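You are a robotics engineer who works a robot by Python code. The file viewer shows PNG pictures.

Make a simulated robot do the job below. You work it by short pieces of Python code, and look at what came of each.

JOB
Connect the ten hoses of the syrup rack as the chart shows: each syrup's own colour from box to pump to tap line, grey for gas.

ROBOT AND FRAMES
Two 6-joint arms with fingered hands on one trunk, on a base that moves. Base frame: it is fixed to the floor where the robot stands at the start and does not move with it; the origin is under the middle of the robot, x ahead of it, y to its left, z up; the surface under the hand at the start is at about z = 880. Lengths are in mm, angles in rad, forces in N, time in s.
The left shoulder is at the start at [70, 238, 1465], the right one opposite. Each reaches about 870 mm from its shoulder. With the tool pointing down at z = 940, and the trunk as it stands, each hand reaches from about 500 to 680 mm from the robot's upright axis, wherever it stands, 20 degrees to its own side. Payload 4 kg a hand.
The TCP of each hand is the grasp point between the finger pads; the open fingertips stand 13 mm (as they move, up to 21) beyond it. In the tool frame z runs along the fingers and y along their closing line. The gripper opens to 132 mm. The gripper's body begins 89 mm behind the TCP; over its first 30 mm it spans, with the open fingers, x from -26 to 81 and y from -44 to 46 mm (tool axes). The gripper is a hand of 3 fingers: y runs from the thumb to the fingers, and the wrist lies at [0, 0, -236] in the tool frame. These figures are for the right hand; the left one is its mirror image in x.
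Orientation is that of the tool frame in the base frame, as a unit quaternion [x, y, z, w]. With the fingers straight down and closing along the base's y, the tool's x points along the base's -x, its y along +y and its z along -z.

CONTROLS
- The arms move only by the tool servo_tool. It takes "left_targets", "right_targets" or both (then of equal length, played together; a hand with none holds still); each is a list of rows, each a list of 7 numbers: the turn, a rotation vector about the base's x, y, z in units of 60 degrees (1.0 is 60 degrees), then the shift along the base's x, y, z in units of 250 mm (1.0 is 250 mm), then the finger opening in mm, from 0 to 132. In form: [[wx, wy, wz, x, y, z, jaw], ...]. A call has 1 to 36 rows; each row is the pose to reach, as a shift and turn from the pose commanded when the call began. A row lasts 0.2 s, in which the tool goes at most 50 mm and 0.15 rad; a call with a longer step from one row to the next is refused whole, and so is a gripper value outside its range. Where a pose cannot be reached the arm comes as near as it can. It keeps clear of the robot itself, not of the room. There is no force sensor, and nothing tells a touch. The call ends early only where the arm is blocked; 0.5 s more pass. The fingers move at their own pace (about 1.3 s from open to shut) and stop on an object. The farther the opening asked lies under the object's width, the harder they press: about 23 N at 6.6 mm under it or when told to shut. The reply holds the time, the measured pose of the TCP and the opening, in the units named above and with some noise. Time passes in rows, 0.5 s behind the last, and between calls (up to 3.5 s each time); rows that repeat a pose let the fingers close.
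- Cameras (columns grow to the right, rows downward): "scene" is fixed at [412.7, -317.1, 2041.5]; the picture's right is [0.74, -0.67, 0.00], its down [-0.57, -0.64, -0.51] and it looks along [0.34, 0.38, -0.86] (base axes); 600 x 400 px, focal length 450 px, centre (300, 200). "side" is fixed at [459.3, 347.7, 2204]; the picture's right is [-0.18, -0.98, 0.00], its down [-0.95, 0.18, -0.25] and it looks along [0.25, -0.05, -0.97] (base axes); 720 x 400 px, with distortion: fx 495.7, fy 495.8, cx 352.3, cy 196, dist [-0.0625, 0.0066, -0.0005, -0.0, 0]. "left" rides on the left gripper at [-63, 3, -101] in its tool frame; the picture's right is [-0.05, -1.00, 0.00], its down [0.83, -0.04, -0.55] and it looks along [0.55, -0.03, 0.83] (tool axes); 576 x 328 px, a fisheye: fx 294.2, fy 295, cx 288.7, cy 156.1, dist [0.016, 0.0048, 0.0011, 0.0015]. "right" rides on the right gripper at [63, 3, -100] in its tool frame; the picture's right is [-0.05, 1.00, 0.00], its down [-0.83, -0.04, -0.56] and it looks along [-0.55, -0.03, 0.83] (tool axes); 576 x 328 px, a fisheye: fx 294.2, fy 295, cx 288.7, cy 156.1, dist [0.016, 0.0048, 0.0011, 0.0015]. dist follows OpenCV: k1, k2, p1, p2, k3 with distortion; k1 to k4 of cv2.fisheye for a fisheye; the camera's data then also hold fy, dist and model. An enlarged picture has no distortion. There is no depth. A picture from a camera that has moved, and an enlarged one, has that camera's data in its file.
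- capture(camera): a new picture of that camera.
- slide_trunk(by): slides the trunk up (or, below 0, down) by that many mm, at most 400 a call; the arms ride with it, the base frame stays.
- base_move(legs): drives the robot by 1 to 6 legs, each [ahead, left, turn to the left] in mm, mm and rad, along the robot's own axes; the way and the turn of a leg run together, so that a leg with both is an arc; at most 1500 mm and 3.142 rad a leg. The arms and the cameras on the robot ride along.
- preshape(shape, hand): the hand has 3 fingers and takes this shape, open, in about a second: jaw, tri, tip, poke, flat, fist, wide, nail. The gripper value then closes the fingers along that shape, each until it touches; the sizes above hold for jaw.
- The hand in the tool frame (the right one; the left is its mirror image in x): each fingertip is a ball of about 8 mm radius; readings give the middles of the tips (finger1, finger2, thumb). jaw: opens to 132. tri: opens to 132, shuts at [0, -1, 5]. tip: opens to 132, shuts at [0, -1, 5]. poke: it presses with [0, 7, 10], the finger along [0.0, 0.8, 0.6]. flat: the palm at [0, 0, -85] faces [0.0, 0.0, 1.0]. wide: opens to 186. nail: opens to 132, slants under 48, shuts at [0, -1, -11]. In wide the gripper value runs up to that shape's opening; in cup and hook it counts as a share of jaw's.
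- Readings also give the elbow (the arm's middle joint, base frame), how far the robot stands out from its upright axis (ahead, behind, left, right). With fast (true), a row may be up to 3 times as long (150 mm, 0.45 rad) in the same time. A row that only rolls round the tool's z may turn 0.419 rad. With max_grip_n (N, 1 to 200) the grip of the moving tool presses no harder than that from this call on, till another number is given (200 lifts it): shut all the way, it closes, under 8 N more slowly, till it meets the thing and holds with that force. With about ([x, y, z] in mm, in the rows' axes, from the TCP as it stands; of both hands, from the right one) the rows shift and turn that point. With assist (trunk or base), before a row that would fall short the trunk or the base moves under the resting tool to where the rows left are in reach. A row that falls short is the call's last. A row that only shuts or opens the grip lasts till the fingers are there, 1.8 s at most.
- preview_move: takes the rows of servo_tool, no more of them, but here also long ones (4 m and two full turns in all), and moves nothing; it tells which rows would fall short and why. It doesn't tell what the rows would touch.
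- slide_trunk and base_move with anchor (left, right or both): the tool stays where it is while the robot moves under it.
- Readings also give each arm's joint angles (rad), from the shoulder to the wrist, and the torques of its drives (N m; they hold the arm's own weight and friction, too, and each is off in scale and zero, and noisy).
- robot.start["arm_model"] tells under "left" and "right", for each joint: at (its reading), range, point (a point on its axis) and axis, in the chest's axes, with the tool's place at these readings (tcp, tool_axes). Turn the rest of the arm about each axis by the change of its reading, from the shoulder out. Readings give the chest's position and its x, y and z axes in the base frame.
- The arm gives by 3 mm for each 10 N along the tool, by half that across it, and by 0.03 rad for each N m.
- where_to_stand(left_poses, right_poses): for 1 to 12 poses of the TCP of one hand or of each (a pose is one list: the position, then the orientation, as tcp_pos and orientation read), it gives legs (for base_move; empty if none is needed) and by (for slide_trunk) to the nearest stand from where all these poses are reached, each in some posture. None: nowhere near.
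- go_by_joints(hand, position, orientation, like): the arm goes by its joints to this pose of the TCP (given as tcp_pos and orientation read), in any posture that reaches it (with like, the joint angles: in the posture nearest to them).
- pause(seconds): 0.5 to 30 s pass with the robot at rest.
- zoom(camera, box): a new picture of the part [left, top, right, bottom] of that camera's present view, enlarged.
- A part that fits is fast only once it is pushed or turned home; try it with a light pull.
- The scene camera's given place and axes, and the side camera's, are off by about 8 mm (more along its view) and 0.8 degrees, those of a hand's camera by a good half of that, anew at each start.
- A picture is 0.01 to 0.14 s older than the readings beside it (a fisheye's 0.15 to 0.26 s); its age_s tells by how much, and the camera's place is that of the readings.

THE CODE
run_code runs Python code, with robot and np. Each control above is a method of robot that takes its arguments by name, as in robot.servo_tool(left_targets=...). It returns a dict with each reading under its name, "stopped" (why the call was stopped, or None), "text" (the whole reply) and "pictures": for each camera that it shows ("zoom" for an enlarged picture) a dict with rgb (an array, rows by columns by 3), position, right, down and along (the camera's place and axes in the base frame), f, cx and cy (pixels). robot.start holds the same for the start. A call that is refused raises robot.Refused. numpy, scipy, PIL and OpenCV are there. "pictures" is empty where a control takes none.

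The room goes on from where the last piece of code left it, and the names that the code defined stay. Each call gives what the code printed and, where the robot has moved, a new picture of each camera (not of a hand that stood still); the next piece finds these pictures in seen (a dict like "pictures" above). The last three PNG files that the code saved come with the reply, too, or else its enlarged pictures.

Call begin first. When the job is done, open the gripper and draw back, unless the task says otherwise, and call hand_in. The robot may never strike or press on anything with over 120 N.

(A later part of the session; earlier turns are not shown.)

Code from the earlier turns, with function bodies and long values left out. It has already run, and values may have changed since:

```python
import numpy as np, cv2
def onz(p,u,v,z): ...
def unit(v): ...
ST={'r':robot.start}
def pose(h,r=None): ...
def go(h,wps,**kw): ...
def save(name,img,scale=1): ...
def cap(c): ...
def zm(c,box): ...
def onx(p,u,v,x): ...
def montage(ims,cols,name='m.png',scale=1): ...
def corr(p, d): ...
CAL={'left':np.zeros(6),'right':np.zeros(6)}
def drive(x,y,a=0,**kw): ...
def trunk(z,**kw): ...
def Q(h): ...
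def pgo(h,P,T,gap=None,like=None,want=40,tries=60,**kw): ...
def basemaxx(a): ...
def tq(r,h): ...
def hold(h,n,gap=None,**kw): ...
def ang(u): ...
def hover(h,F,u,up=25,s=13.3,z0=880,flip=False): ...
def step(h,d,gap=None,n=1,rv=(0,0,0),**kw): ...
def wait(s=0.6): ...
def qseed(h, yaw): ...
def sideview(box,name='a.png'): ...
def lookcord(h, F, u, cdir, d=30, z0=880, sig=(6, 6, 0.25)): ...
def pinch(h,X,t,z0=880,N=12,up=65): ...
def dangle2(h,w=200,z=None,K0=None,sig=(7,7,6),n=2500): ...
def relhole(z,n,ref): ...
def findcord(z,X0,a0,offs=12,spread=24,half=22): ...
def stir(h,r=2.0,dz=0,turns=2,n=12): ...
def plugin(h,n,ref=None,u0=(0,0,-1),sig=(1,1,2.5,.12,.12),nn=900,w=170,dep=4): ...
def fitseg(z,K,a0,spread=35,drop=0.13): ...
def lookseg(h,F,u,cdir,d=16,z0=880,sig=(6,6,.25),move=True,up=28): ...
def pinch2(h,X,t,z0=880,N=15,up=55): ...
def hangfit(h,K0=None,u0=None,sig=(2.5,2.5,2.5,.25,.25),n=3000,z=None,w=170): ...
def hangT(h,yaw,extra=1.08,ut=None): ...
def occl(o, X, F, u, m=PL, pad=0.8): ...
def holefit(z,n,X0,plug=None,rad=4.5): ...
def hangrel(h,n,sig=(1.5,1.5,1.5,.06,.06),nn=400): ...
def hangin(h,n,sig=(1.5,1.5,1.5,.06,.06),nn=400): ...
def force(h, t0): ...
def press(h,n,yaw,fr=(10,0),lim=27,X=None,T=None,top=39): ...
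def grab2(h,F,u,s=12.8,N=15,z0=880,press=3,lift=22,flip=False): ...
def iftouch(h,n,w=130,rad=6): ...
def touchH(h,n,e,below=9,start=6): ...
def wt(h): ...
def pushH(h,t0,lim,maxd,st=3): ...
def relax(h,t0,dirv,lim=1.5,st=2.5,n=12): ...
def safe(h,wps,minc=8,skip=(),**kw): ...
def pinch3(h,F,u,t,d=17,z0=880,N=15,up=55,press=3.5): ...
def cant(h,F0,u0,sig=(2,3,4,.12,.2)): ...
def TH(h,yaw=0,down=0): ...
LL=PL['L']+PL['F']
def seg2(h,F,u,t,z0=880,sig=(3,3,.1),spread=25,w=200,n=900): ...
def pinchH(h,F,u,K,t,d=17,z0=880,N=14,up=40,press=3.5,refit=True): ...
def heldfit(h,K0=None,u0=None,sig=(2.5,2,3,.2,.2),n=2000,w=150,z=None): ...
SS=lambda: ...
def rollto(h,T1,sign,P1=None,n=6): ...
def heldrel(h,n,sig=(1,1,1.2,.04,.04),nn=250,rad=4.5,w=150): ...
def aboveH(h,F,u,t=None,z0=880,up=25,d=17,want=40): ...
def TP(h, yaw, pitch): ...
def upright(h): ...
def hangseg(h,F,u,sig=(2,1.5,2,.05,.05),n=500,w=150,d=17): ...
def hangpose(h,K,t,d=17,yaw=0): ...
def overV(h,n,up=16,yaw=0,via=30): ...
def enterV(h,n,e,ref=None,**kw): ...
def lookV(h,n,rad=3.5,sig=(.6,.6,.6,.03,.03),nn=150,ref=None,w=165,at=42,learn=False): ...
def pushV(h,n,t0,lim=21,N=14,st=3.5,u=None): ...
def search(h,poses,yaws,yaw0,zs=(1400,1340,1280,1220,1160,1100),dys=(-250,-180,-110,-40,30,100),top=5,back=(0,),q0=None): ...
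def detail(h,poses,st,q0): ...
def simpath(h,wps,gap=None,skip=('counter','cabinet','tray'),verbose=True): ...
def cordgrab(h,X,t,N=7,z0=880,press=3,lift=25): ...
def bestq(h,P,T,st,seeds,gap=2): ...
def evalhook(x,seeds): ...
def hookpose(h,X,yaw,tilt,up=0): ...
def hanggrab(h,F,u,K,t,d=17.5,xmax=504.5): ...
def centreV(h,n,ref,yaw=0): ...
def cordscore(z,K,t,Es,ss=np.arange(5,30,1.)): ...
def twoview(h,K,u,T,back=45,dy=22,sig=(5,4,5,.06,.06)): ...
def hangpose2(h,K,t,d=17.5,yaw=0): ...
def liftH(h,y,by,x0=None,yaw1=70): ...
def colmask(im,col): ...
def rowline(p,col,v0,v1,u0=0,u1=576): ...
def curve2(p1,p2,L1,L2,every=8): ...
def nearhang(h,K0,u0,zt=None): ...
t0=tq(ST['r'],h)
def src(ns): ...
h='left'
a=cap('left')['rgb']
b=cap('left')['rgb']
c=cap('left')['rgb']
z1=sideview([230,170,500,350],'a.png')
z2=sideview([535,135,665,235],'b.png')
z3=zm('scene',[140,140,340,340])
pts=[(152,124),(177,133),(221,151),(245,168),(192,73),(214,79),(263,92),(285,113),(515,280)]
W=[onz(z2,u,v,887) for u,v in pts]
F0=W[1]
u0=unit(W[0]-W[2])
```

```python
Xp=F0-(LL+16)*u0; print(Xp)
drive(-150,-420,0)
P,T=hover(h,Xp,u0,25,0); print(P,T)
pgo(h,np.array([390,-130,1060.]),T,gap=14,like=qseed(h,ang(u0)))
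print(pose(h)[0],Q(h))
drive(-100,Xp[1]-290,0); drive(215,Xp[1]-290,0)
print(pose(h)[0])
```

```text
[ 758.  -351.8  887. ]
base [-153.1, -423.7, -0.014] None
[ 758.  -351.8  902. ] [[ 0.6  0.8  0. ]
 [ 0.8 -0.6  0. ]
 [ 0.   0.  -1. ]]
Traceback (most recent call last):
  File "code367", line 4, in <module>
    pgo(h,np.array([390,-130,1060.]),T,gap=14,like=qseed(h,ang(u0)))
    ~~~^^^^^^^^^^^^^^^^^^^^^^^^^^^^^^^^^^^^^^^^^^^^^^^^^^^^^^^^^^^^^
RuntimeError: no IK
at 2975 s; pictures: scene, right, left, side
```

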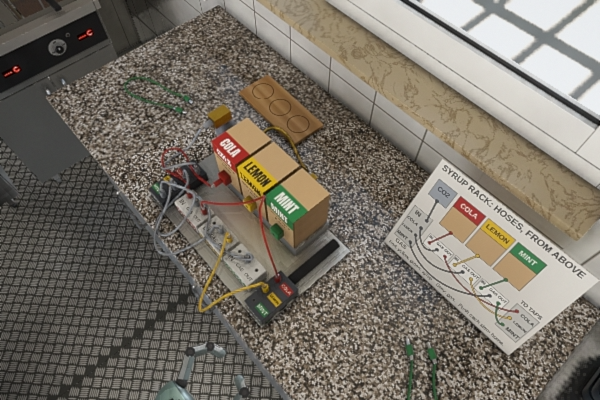

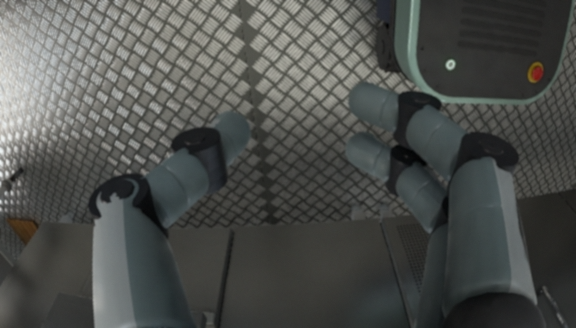

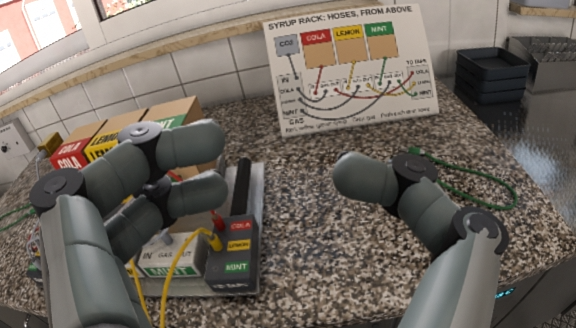

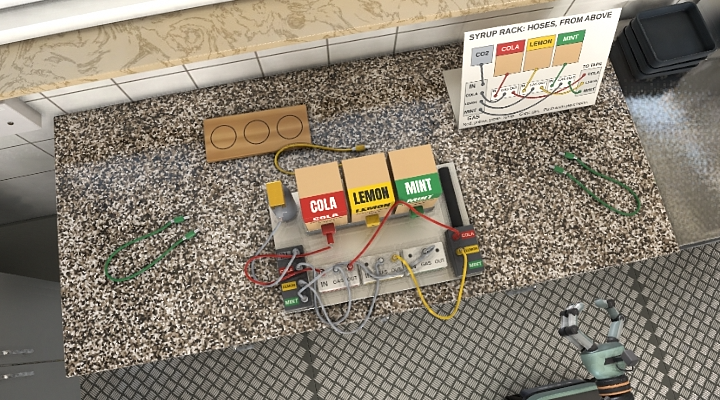

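```python
trunk(1470)
for z in (1000,980,960):
    b=bestq(h,[390,-130,z],T,[-153,-424,0,1470],[qseed(h,ang(u0))],14); print(z,b)
pgo(h,np.array([390,-130,980.]),T,gap=14,like=qseed(h,ang(u0)))
print(pose(h)[0],Q(h))
drive(-100,Xp[1]-290,0); drive(215,Xp[1]-290,0)
print(pose(h)[0])
```

```text
1000 (np.float64(0.21778175444883718), np.float64(0.21778175444883718), (176.7, 'taps', [12.0, 15.0, 4.0]), array([ 0.4,  0.1,  0. ,  1.3,  0.1, -1.8, -0.6]))
980 (np.float64(0.25219237971188535), np.float64(0.25219237971188535), (169.5, 'taps', [12.0, 32.0, -10.0]), array([ 0.4,  0.1,  0. ,  1.3,  0.1, -1.7, -0.6]))
960 (np.float64(0.2471137988747073), np.float64(0.2471137988747073), (163.7, 'handles', [12.0, 15.0, 4.0]), array([ 0.4,  0.1,  0. ,  1.2,  0.1, -1.7, -0.6]))
[ 388.8 -128.9  978.7] [ 0.4  0.1  0.   1.4  0.1 -1.7 -0.6]
base [-96.2, -641.8, -0.01] None
base [228.2, -643.7, -0.011] None
[ 764.4 -349.4  979.4]
at 2987 s; pictures: scene, right, left, side
```

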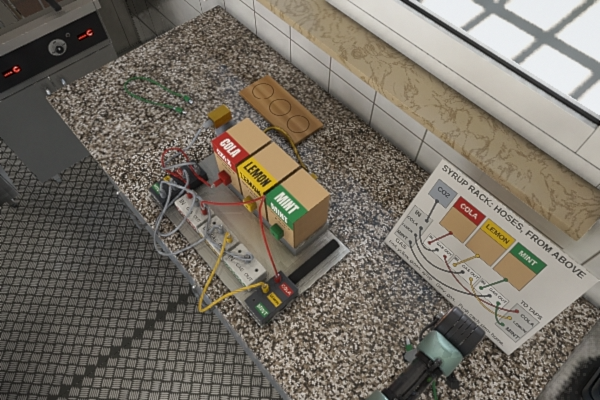

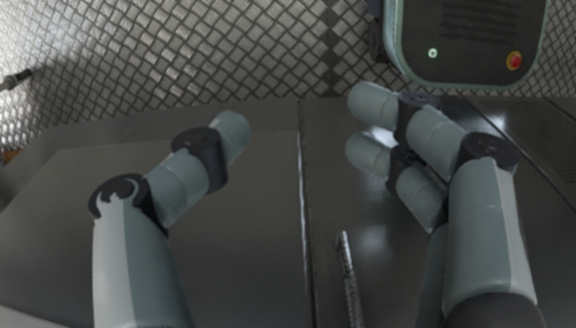

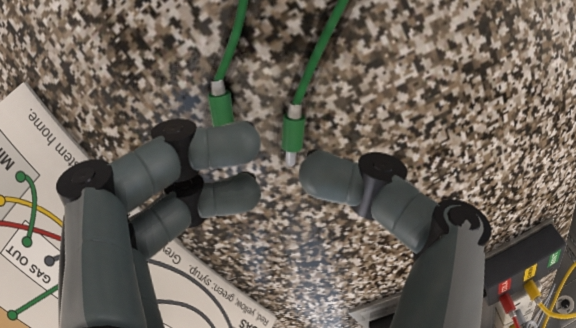

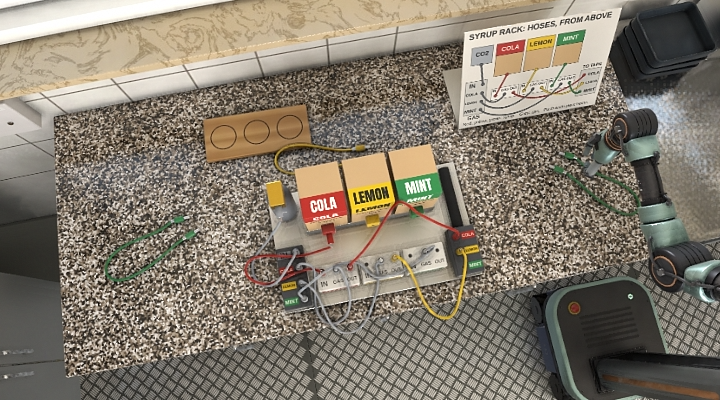

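```python
trunk(1400)
P,T=hover(h,Xp,u0,25,0); go(h,[(P,T)],step=15)
F,u,K,t,sc,im=seg2(h,F0,u0,-u0,sig=(6,6,.15),n=2000); save('a.png',im)
```

```text
seg2: F [ 788.7 -298.8  887.9] 55 uz 0.02 0.357 K [ 768.  -328.3  887.1] cord -144 0.26
at 2989 s; pictures: scene, right, left, side, a.png
```

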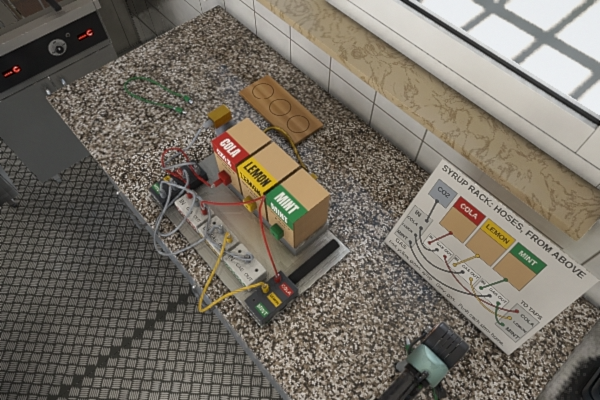

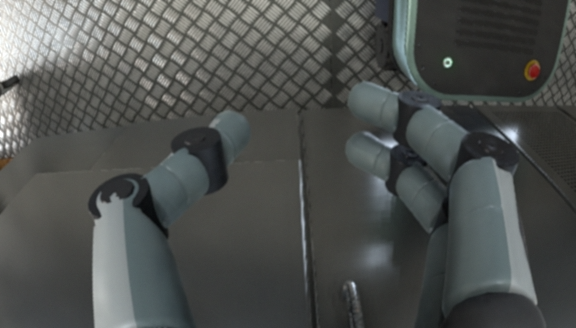

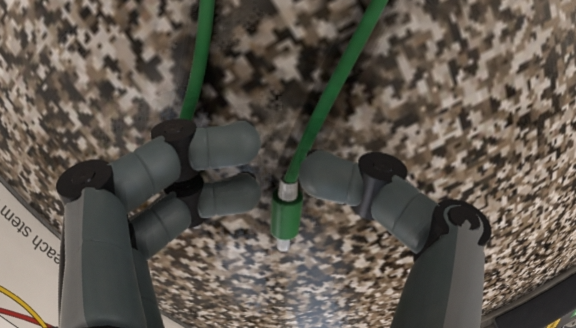

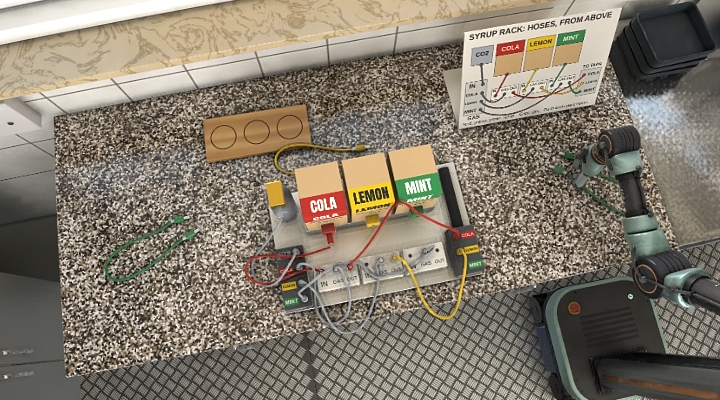

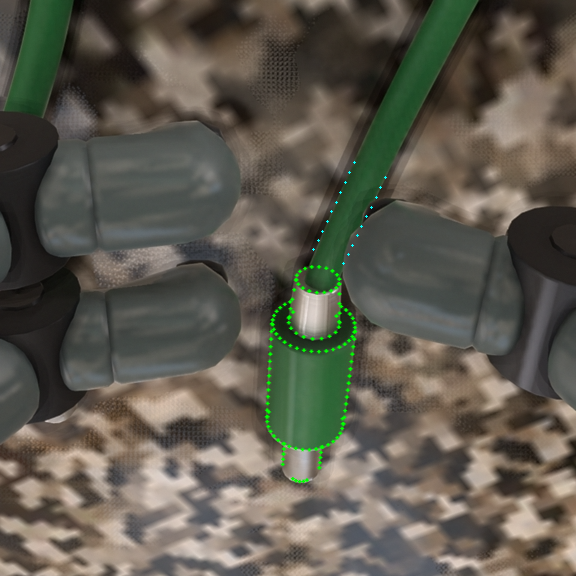

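```python
P,T=hover(h,K+16*t,-t,20,0); go(h,[(P,T)],step=10)
pinchH(h,F,u,K,t,d=16)
tip,uu,s,im,z=heldfit(h,[17,-3,-11],[1,0,0]); save('a.png',im)
```

```text
seg2: F [ 787.2 -300.8  887.3] 55 uz -0.01 0.38 K [ 766.4 -330.1  887.5] cord -142 0.41
fix [-0.7 -1.8 -8. ]
[[-12.2, 4.7, -9.2], [12.0, 5.2, -9.3], [0.2, -12.2, -11.7]]
hang K [ 16.   -5.4 -10.3] u tool [0.989, -0.149, 0.021] tip [ 799.4 -288.3  923.1] lean [42.6 47.4] 0.427
at 2997 s; pictures: scene, left, side, a.png
```

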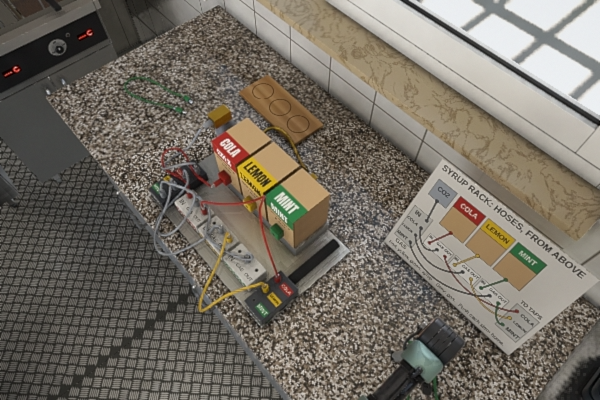

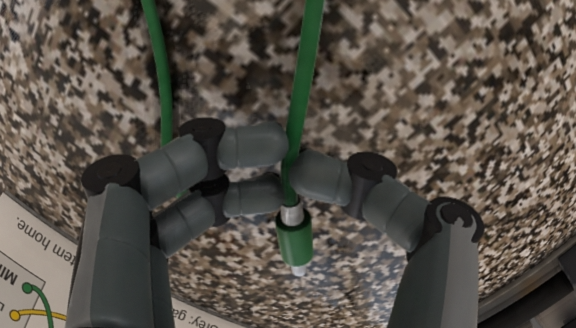

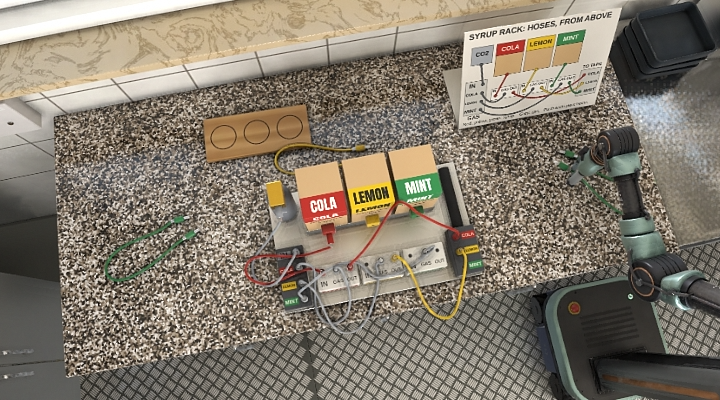

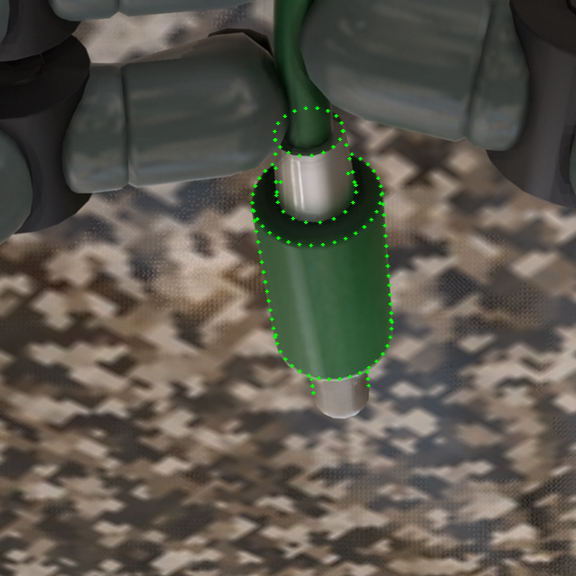

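```python
y=-340
ims=liftH(h,y,y-285,yaw1=60)
go(h,rollto(h,TH(h),-1,[600,y,1560],n=4),step=30); wait(1.5)
ims.append(cap('left')['rgb']); montage(ims,2,'a.png'); print(pose(h)[0],Q(h))
```

```text
simpath margin 0.27 jump 0.08 clear (169.4, 'chart1', [12.0, 27.0, -10.0]) end [-0.2, 0.45, 0.0, 2.2, 0.23, -1.1, 0.3]
base [-4.3, -623.7, -0.01] None
simpath margin 0.19 jump 0.08 clear (268.8, 'chart2', [-12.0, 8.0, 4.0]) end [0.58, 0.41, 0.0, 2.32, 0.23, -1.34, 0.29]
[ 600.6 -339.1 1558. ] [ 0.6  0.4  0.   2.3  0.2 -1.4  1.9]
at 3020 s; pictures: scene, right, left, side, a.png
```

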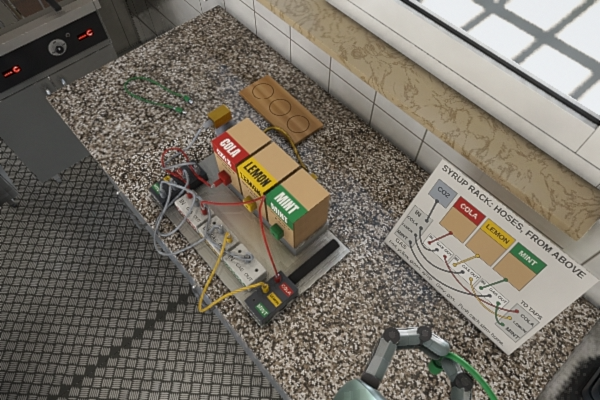

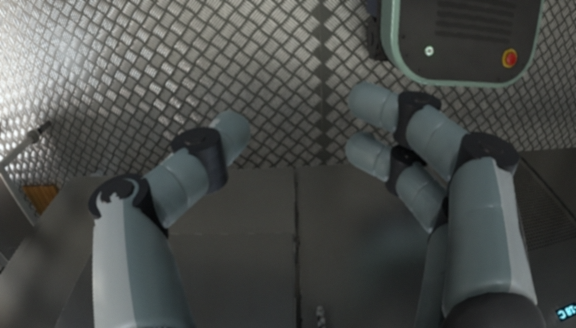

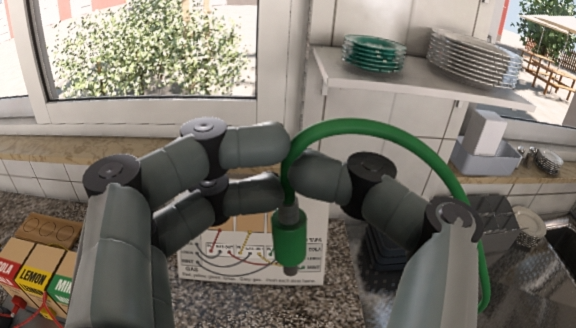

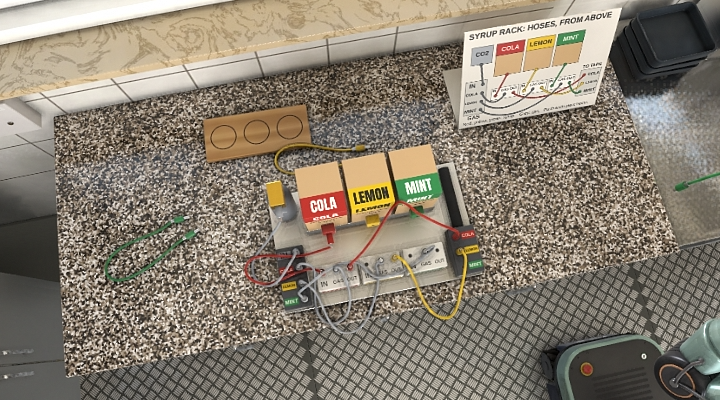

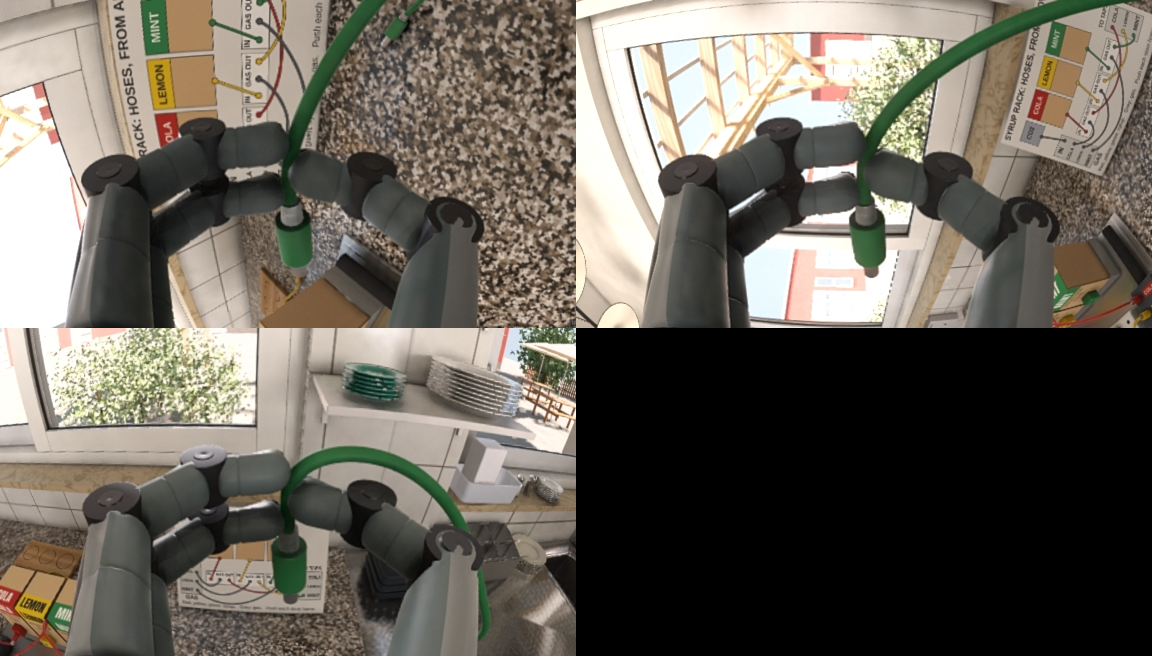

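```python
drive(-130,-624,0); drive(-130,-290,0); drive(-235,-270,0); wait(2)
print(pose(h)[0])
trunk(1160); P,T=pose(h); go(h,[([P[0],ST['B'][1]+300 if 'B' in ST else P[1],1110],TH(h))],step=20); wait(2)
print(pose(h)[0],Q(h))
```

```text
base [-127.6, -620.6, -0.013] None
base [-130.1, -290.7, -0.008] None
base [-233.9, -268.7, -0.008] None
[ 368.8   14.9 1558.3]
[ 368.1   15.6 1112.3] [ 0.2  0.4  0.   2.3  0.1 -1.   1.9]
at 3039 s; pictures: scene, right, left, side
```

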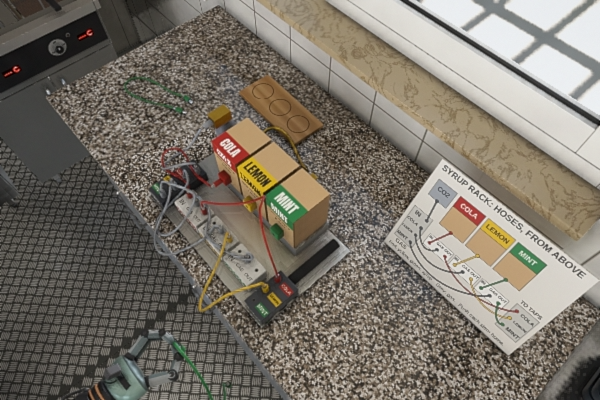

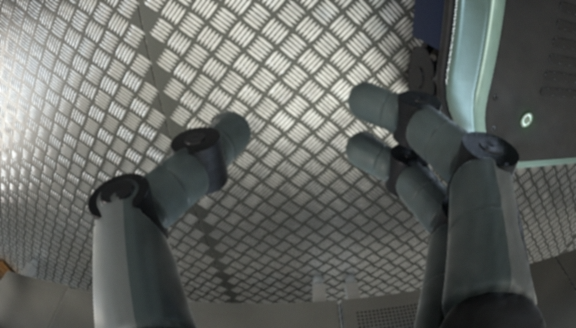

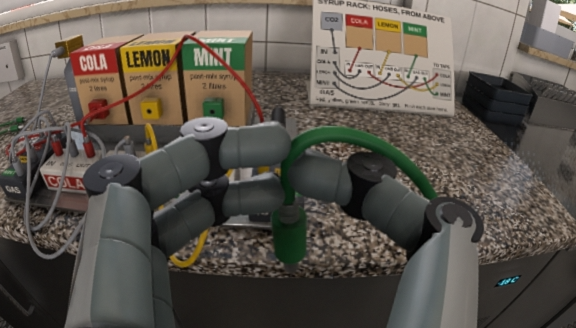

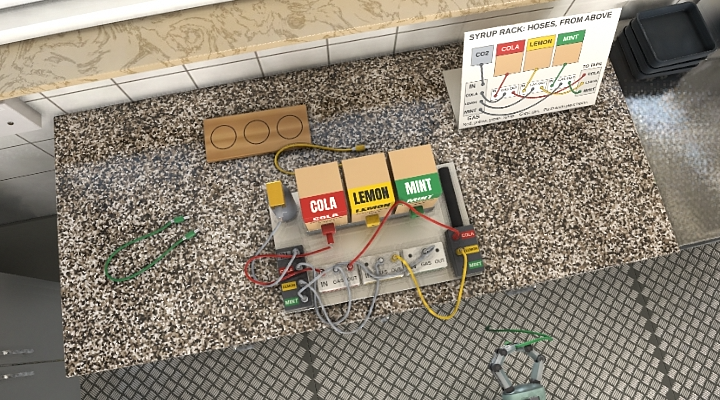

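```python
ps=corr(cap('side'),CAL['side']) if 'side' in CAL else cap('side')
print([onx(ps,487,329,x) for x in (360,375,390)], onx(ps,550,337,375))
drive(-235,-235,0); drive(-120,-235,0); drive(-55,-262,0); wait(1)
print(pose(h)[0])
hold(h,4,gap=0,max_grip_n=23); wait(3)
tip,uu,s,im,z=heldfit(h,[17,-6,-11],[1,-.05,0]); save('a.png',im)
zz=sideview([400,210,560,330],'b.png')
```

```text
[array([ 360. , -185. ,  203.4]), array([ 375. , -107.3,  493.1]), array([390. , -29.5, 782.8])] [ 375.   -22.6 1241.1]
base [-234.9, -235.2, -0.009] None
base [-120.7, -235.6, -0.006] None
base [-55.3, -263.0, -0.011] None
[ 548.9   18.  1112.6]
hang K [ 15.4  -4.6 -10.3] u tool [0.993, -0.115, 0.037] tip [ 540.3    8.  1043.9] lean [ 2.1 -6.7] 0.369
at 3058 s; pictures: scene, right, left, side, a.png, b.png
```

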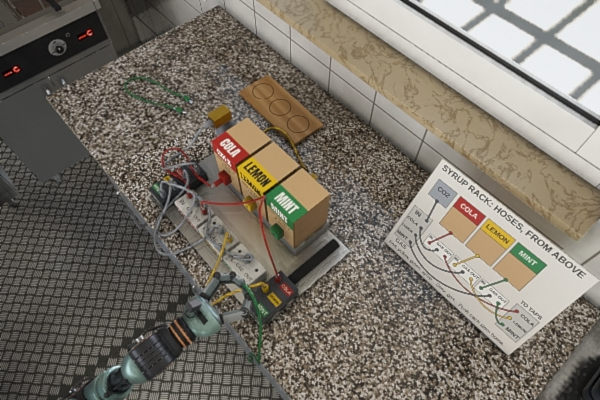

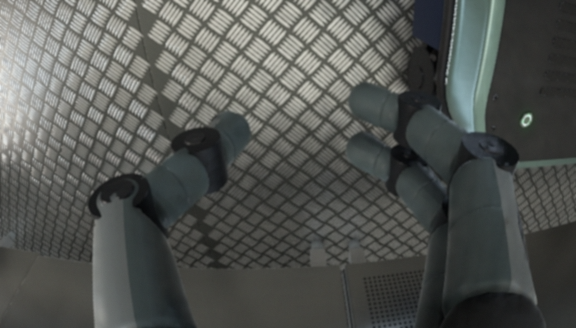

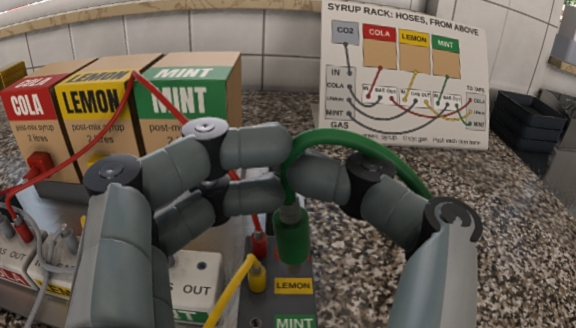

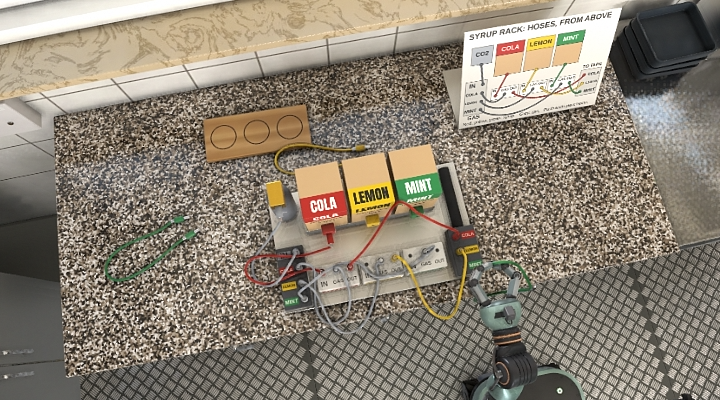

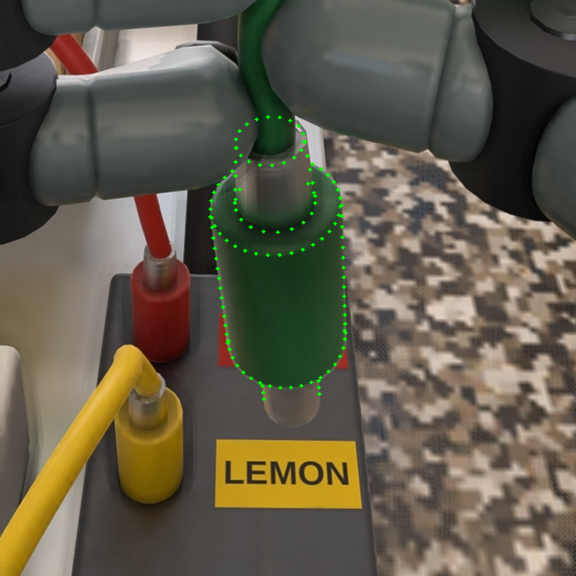

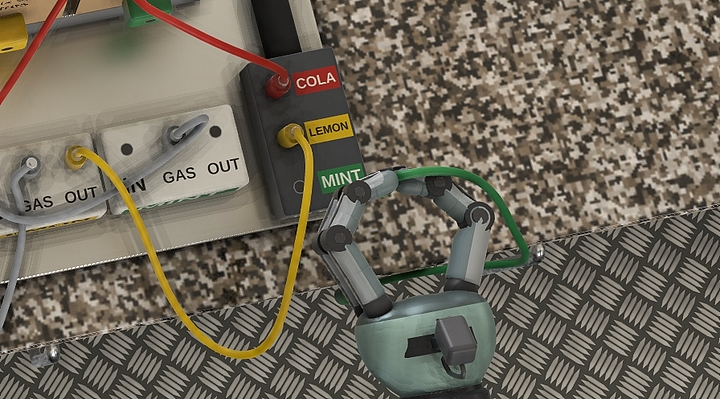

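```python
n='tM'
e,w,u,s,im=overV(h,n,up=40,via=25); save('a.png',im); zz=sideview([400,210,560,330],'b.png')
```

```text
hang K [ 15.3  -4.7 -10.4] u tool [0.993, -0.112, 0.04] tip [ 540.4    8.1 1043.9] lean [ 2.3 -6.5] 0.374
hang K [ 15.1  -4.9 -10.2] u tool [0.993, -0.114, 0.023] tip [561.7  32.  971.4] lean [-1.1 -0.2] 0.355
   hole-tip [ -0.6   2.2 -43. ] if touching [-21.1   0.8   0. ] ring 0.5 seen 1.0 dX [0.6 2.6 0. ]
at 3062 s; pictures: scene, left, side, a.png, b.png
```

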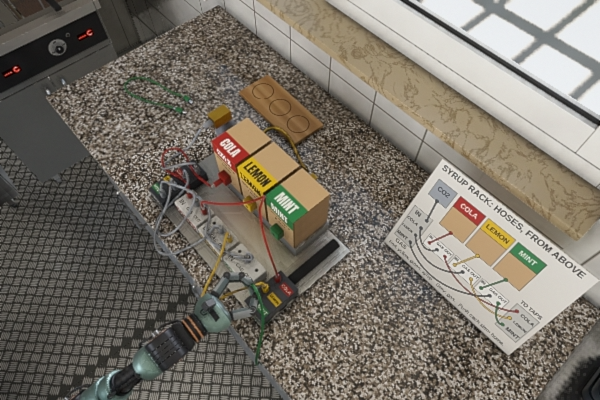

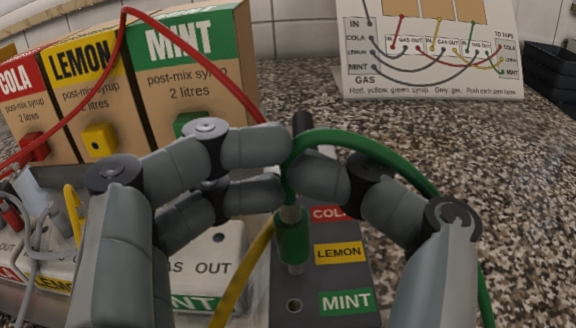

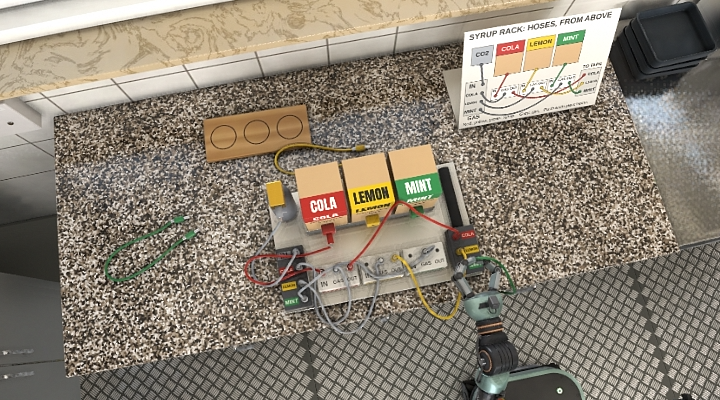

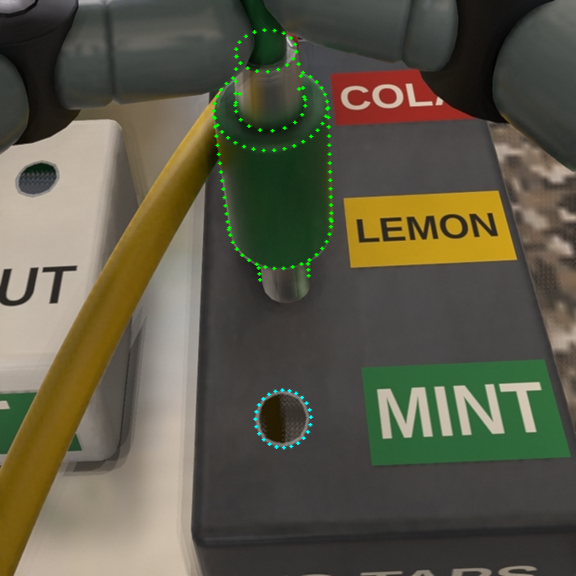

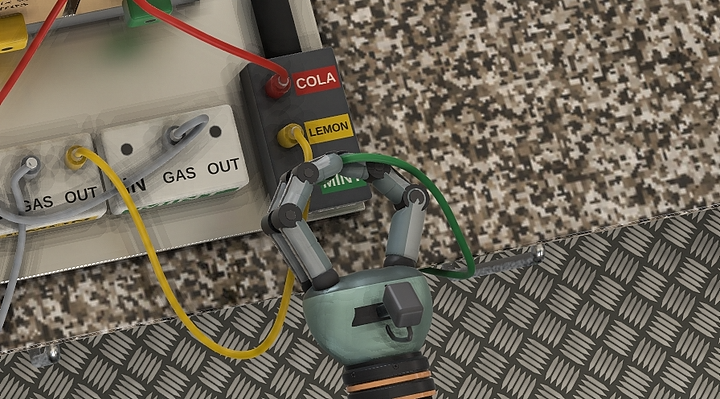

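```python
step(h,[e[0],e[1],e[2]+13],n=5)
e,w,u,s,im0=lookV(h,n); e13=e.copy(); P13=pose(h)[0]
assert s>.2 and np.linalg.norm(e[:2])<5
step(h,e+[0,0,3.5],n=3)
e,w,u,s,im=lookV(h,n); montage([im0,im],2,'a.png')
```

```text
hang K [ 15.   -4.9 -10.4] u tool [0.993, -0.12, 0.016] tip [559.4  34.4 941. ] lean [-1.5 -0.4] 0.309
   hole-tip [  1.4  -0.6 -12.7] if touching [-6.  -0.8  0. ] ring 0.43 seen 0.78 dX [0.3 2.1 0. ]
hang K [ 15.   -5.4 -10.7] u tool [0.99, -0.14, 0.012] tip [559.8  31.2 929.8] lean [-1.8 -1.7] 0.3
   hole-tip [-1.6  2.5 -1.4] if touching [-2.5  2.5  0. ] ring 0.38 seen 0.65 dX [-2.4  2.1  0. ]
at 3066 s; pictures: scene, left, side, a.png
```

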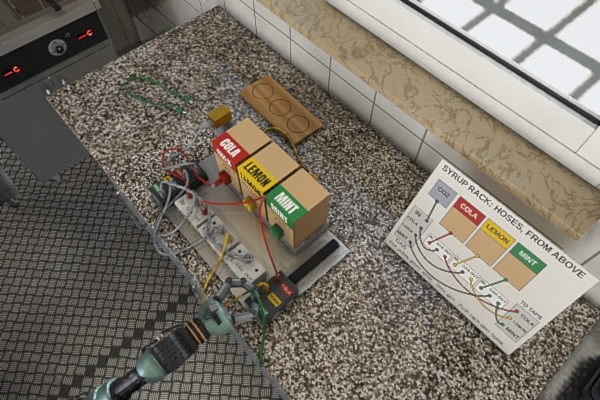

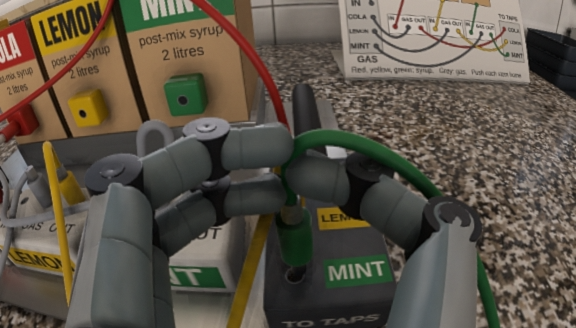

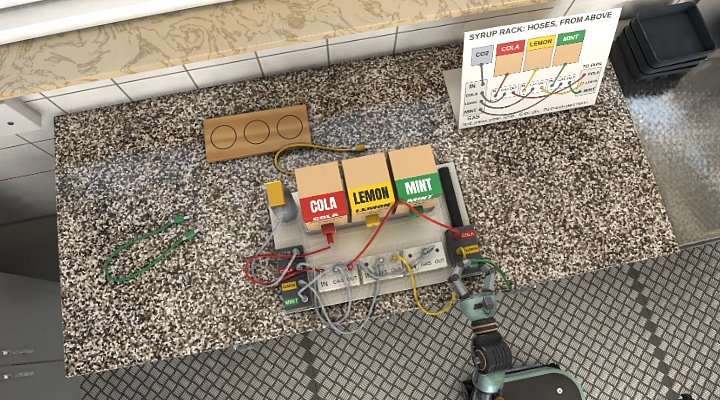

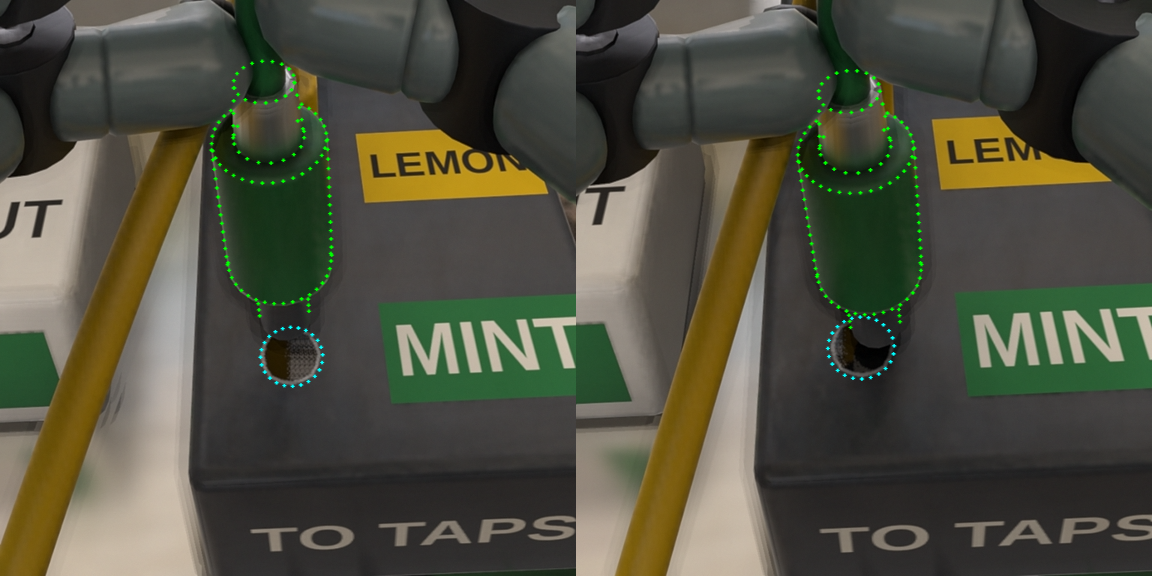

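```python
print(P13,pose(h)[0])
step(h,[0,2.3,3],n=3)
e,w,u,s,im0=lookV(h,n); print(pose(h)[0])
e,w,u,s,im=lookV(h,n); print(pose(h)[0]); montage([im0,im],2,'a.png')
```

```text
[ 571.8   37.9 1008. ] [572.8  36.4 996.8]
hang K [ 14.7  -5.3 -10.7] u tool [0.99, -0.14, 0.018] tip [562.   34.1 935.9] lean [-1.4 -1.7] 0.313
   hole-tip [ 0.4  0.4 -7.6] if touching [-4.1  0.3  0. ] ring 0.43 seen 0.7 dX [1.9 2.9 0. ]
[ 574.7   39.2 1002.7]
hang K [ 14.8  -5.4 -10.8] u tool [0.99, -0.138, 0.021] tip [562.1  34.1 935.9] lean [-1.2 -1.5] 0.329
   hole-tip [ 0.4  0.3 -7.5] if touching [-4.1  0.2  0. ] ring 0.44 seen 0.7 dX [1.9 2.9 0. ]
[ 574.7   39.2 1002.7]
at 3068 s; pictures: scene, side, a.png
```

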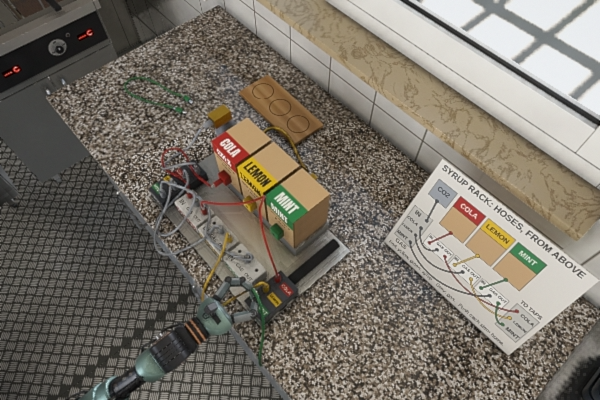

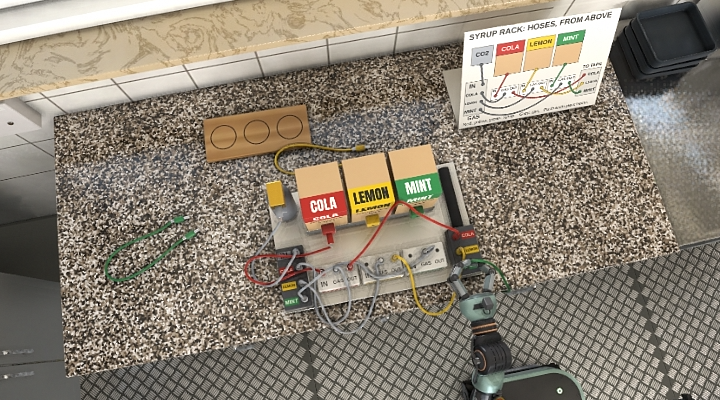

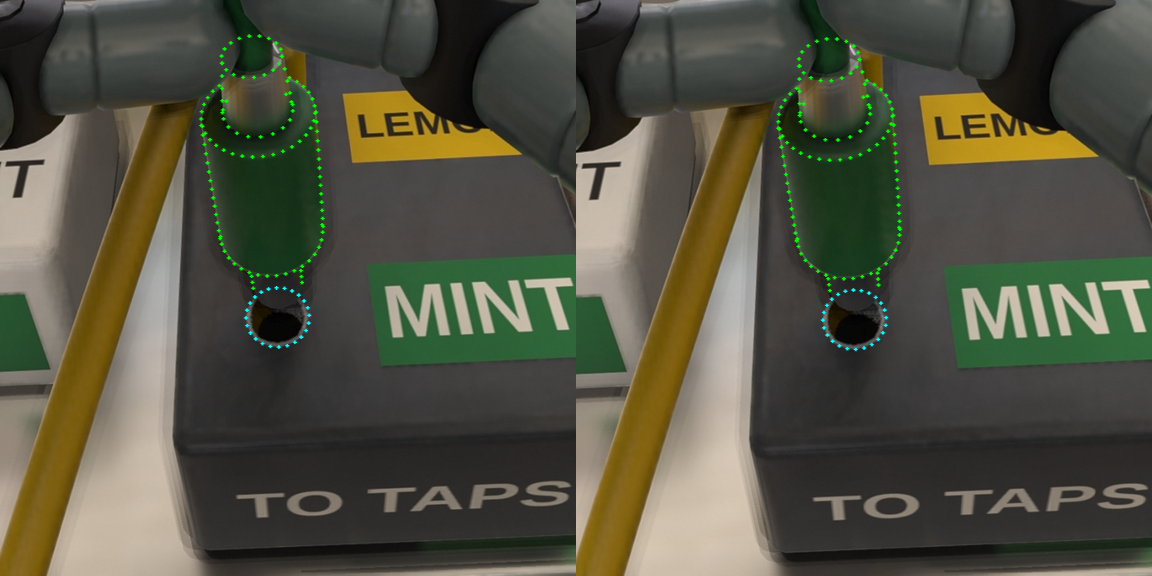

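```python
step(h,[0,0.2,-3],n=3); wait(.5)
t0=tq(ST['r'],h); step(h,[0,0,-3.5],n=3)
ims,d,res=pushV(h,n,t0,u=u,lim=18.5); montage(ims[-6:],3,'a.png')
```

```text
depth 3.5 force [ 0.1 -0.   0.9] lean [-1.4 -0.7] K [ 14.6  -5.4 -10.7] 0.36
   depth 4.9 force [1.7 0.5 3.6] lean [-1.2  0.5] K [ 14.5  -5.9 -11. ] 0.345
   depth 7.9 force [0.9 0.2 3.7] lean [-0.3 -0. ] K [ 14.4  -6.1 -11.2] 0.342
   depth 9.6 force [2.2 0.4 4.6] lean [-0.   0.4] K [ 14.1  -6.1 -11.5] 0.348
   depth 10.3 force [ 5.  -0.1  7. ] lean [0.7 1.2] K [ 13.8  -6.1 -11.1] 0.32
   depth 11.1 force [ 5.3  0.1 10.5] lean [0.7 0.3] K [ 13.3  -6.1 -11.2] 0.323
   depth 16.5 force [ 4.4  0.9 10.4] lean [0.7 1.3] K [ 12.9  -6.2 -11.2] 0.263
   depth 16.5 force [ 2.6  0.9 13.9] lean [0.5 0.7] K [ 12.1  -6.2 -11.5] 0.268
   depth 15.7 force [ 4.9  0.6 18.6] lean [0.5 0.4] K [ 11.4  -6.3 -11.2] 0.249
full force
at 3084 s; pictures: scene, left, side, a.png
```

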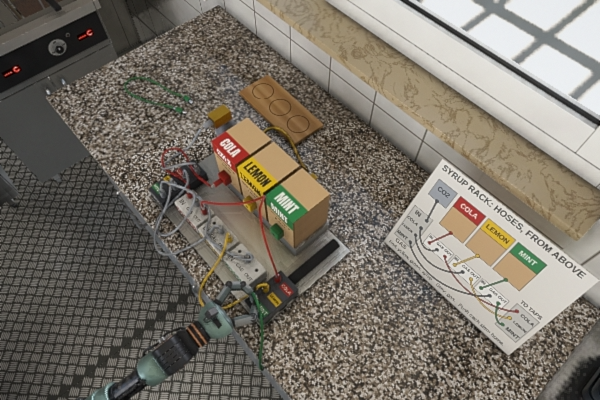

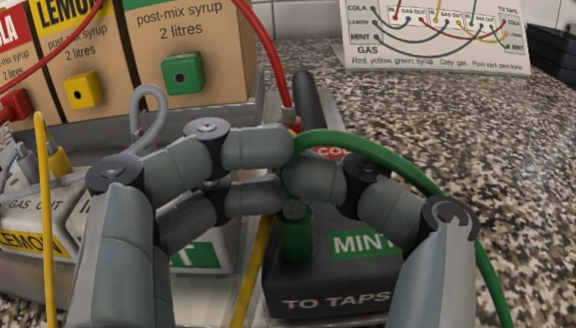

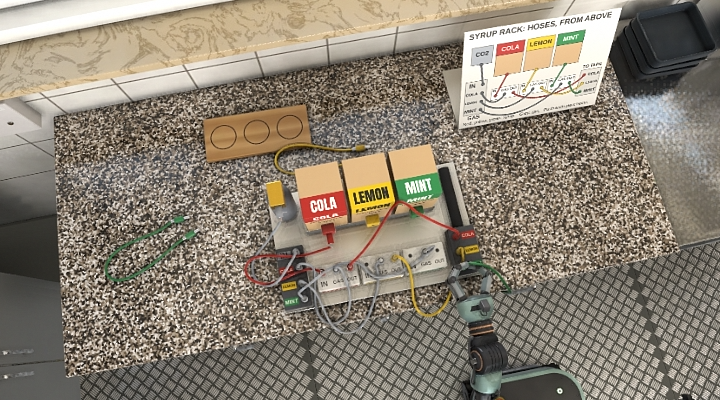

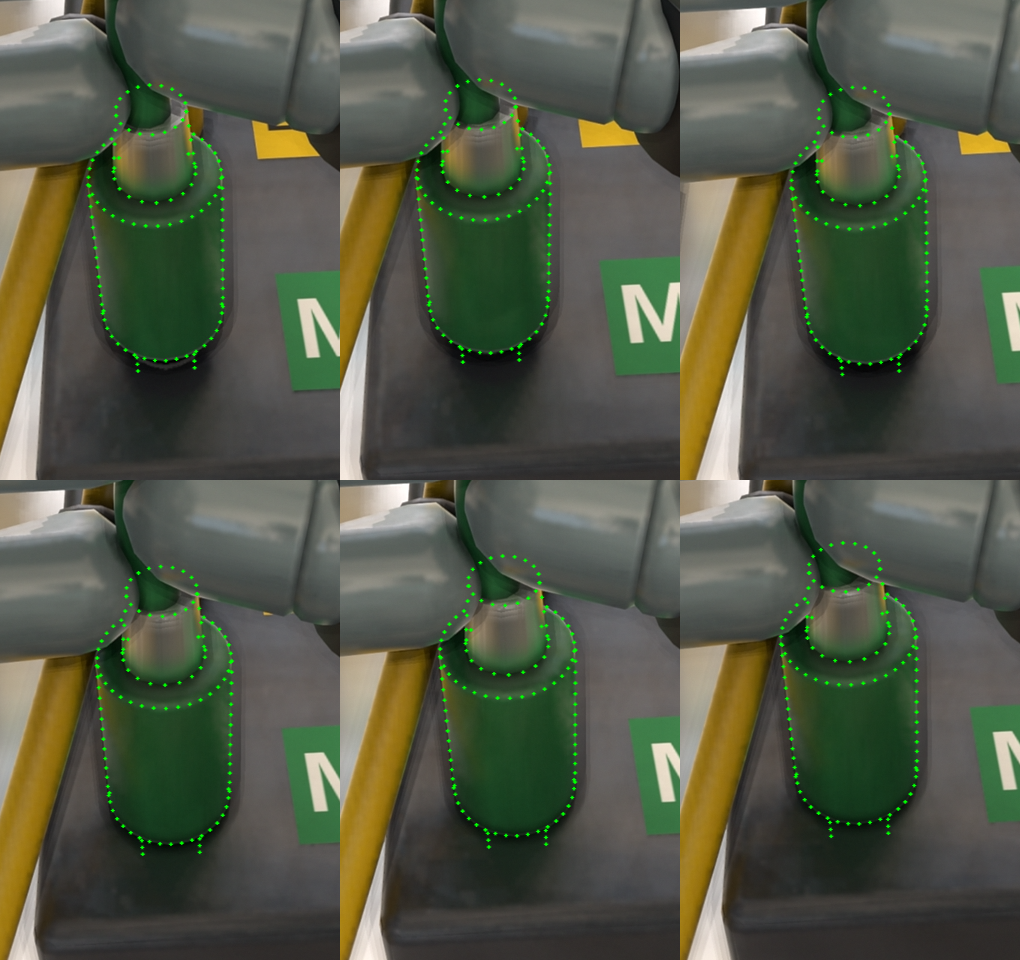

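```python
relax(h,t0,[0,0,1]); hold(h,4,gap=26); wait(.5); a=cap('left')['rgb']
P,T=pose(h); step(h,-T[:,2]*20+[0,0,3],n=4); step(h,-T[:,2]*25+[0,0,10],n=4); b=cap('left')['rgb']
step(h,[0,0,25],n=3); drive(-130,-263,0); c=cap('left')['rgb']; drive(-235,-300,0); wait(1)
montage([a,b,c],2,'a.png'); print(pose(h)[0]); zz=sideview([400,210,560,330],'b.png')
```

```text
relaxed [ 1.5 -1.7  1. ]
base [-130.0, -263.3, -0.013] None
base [-236.2, -298.4, -0.014] None
[ 351.3    3.3 1018.3]
at 3099 s; pictures: scene, right, left, side, a.png, b.png
```

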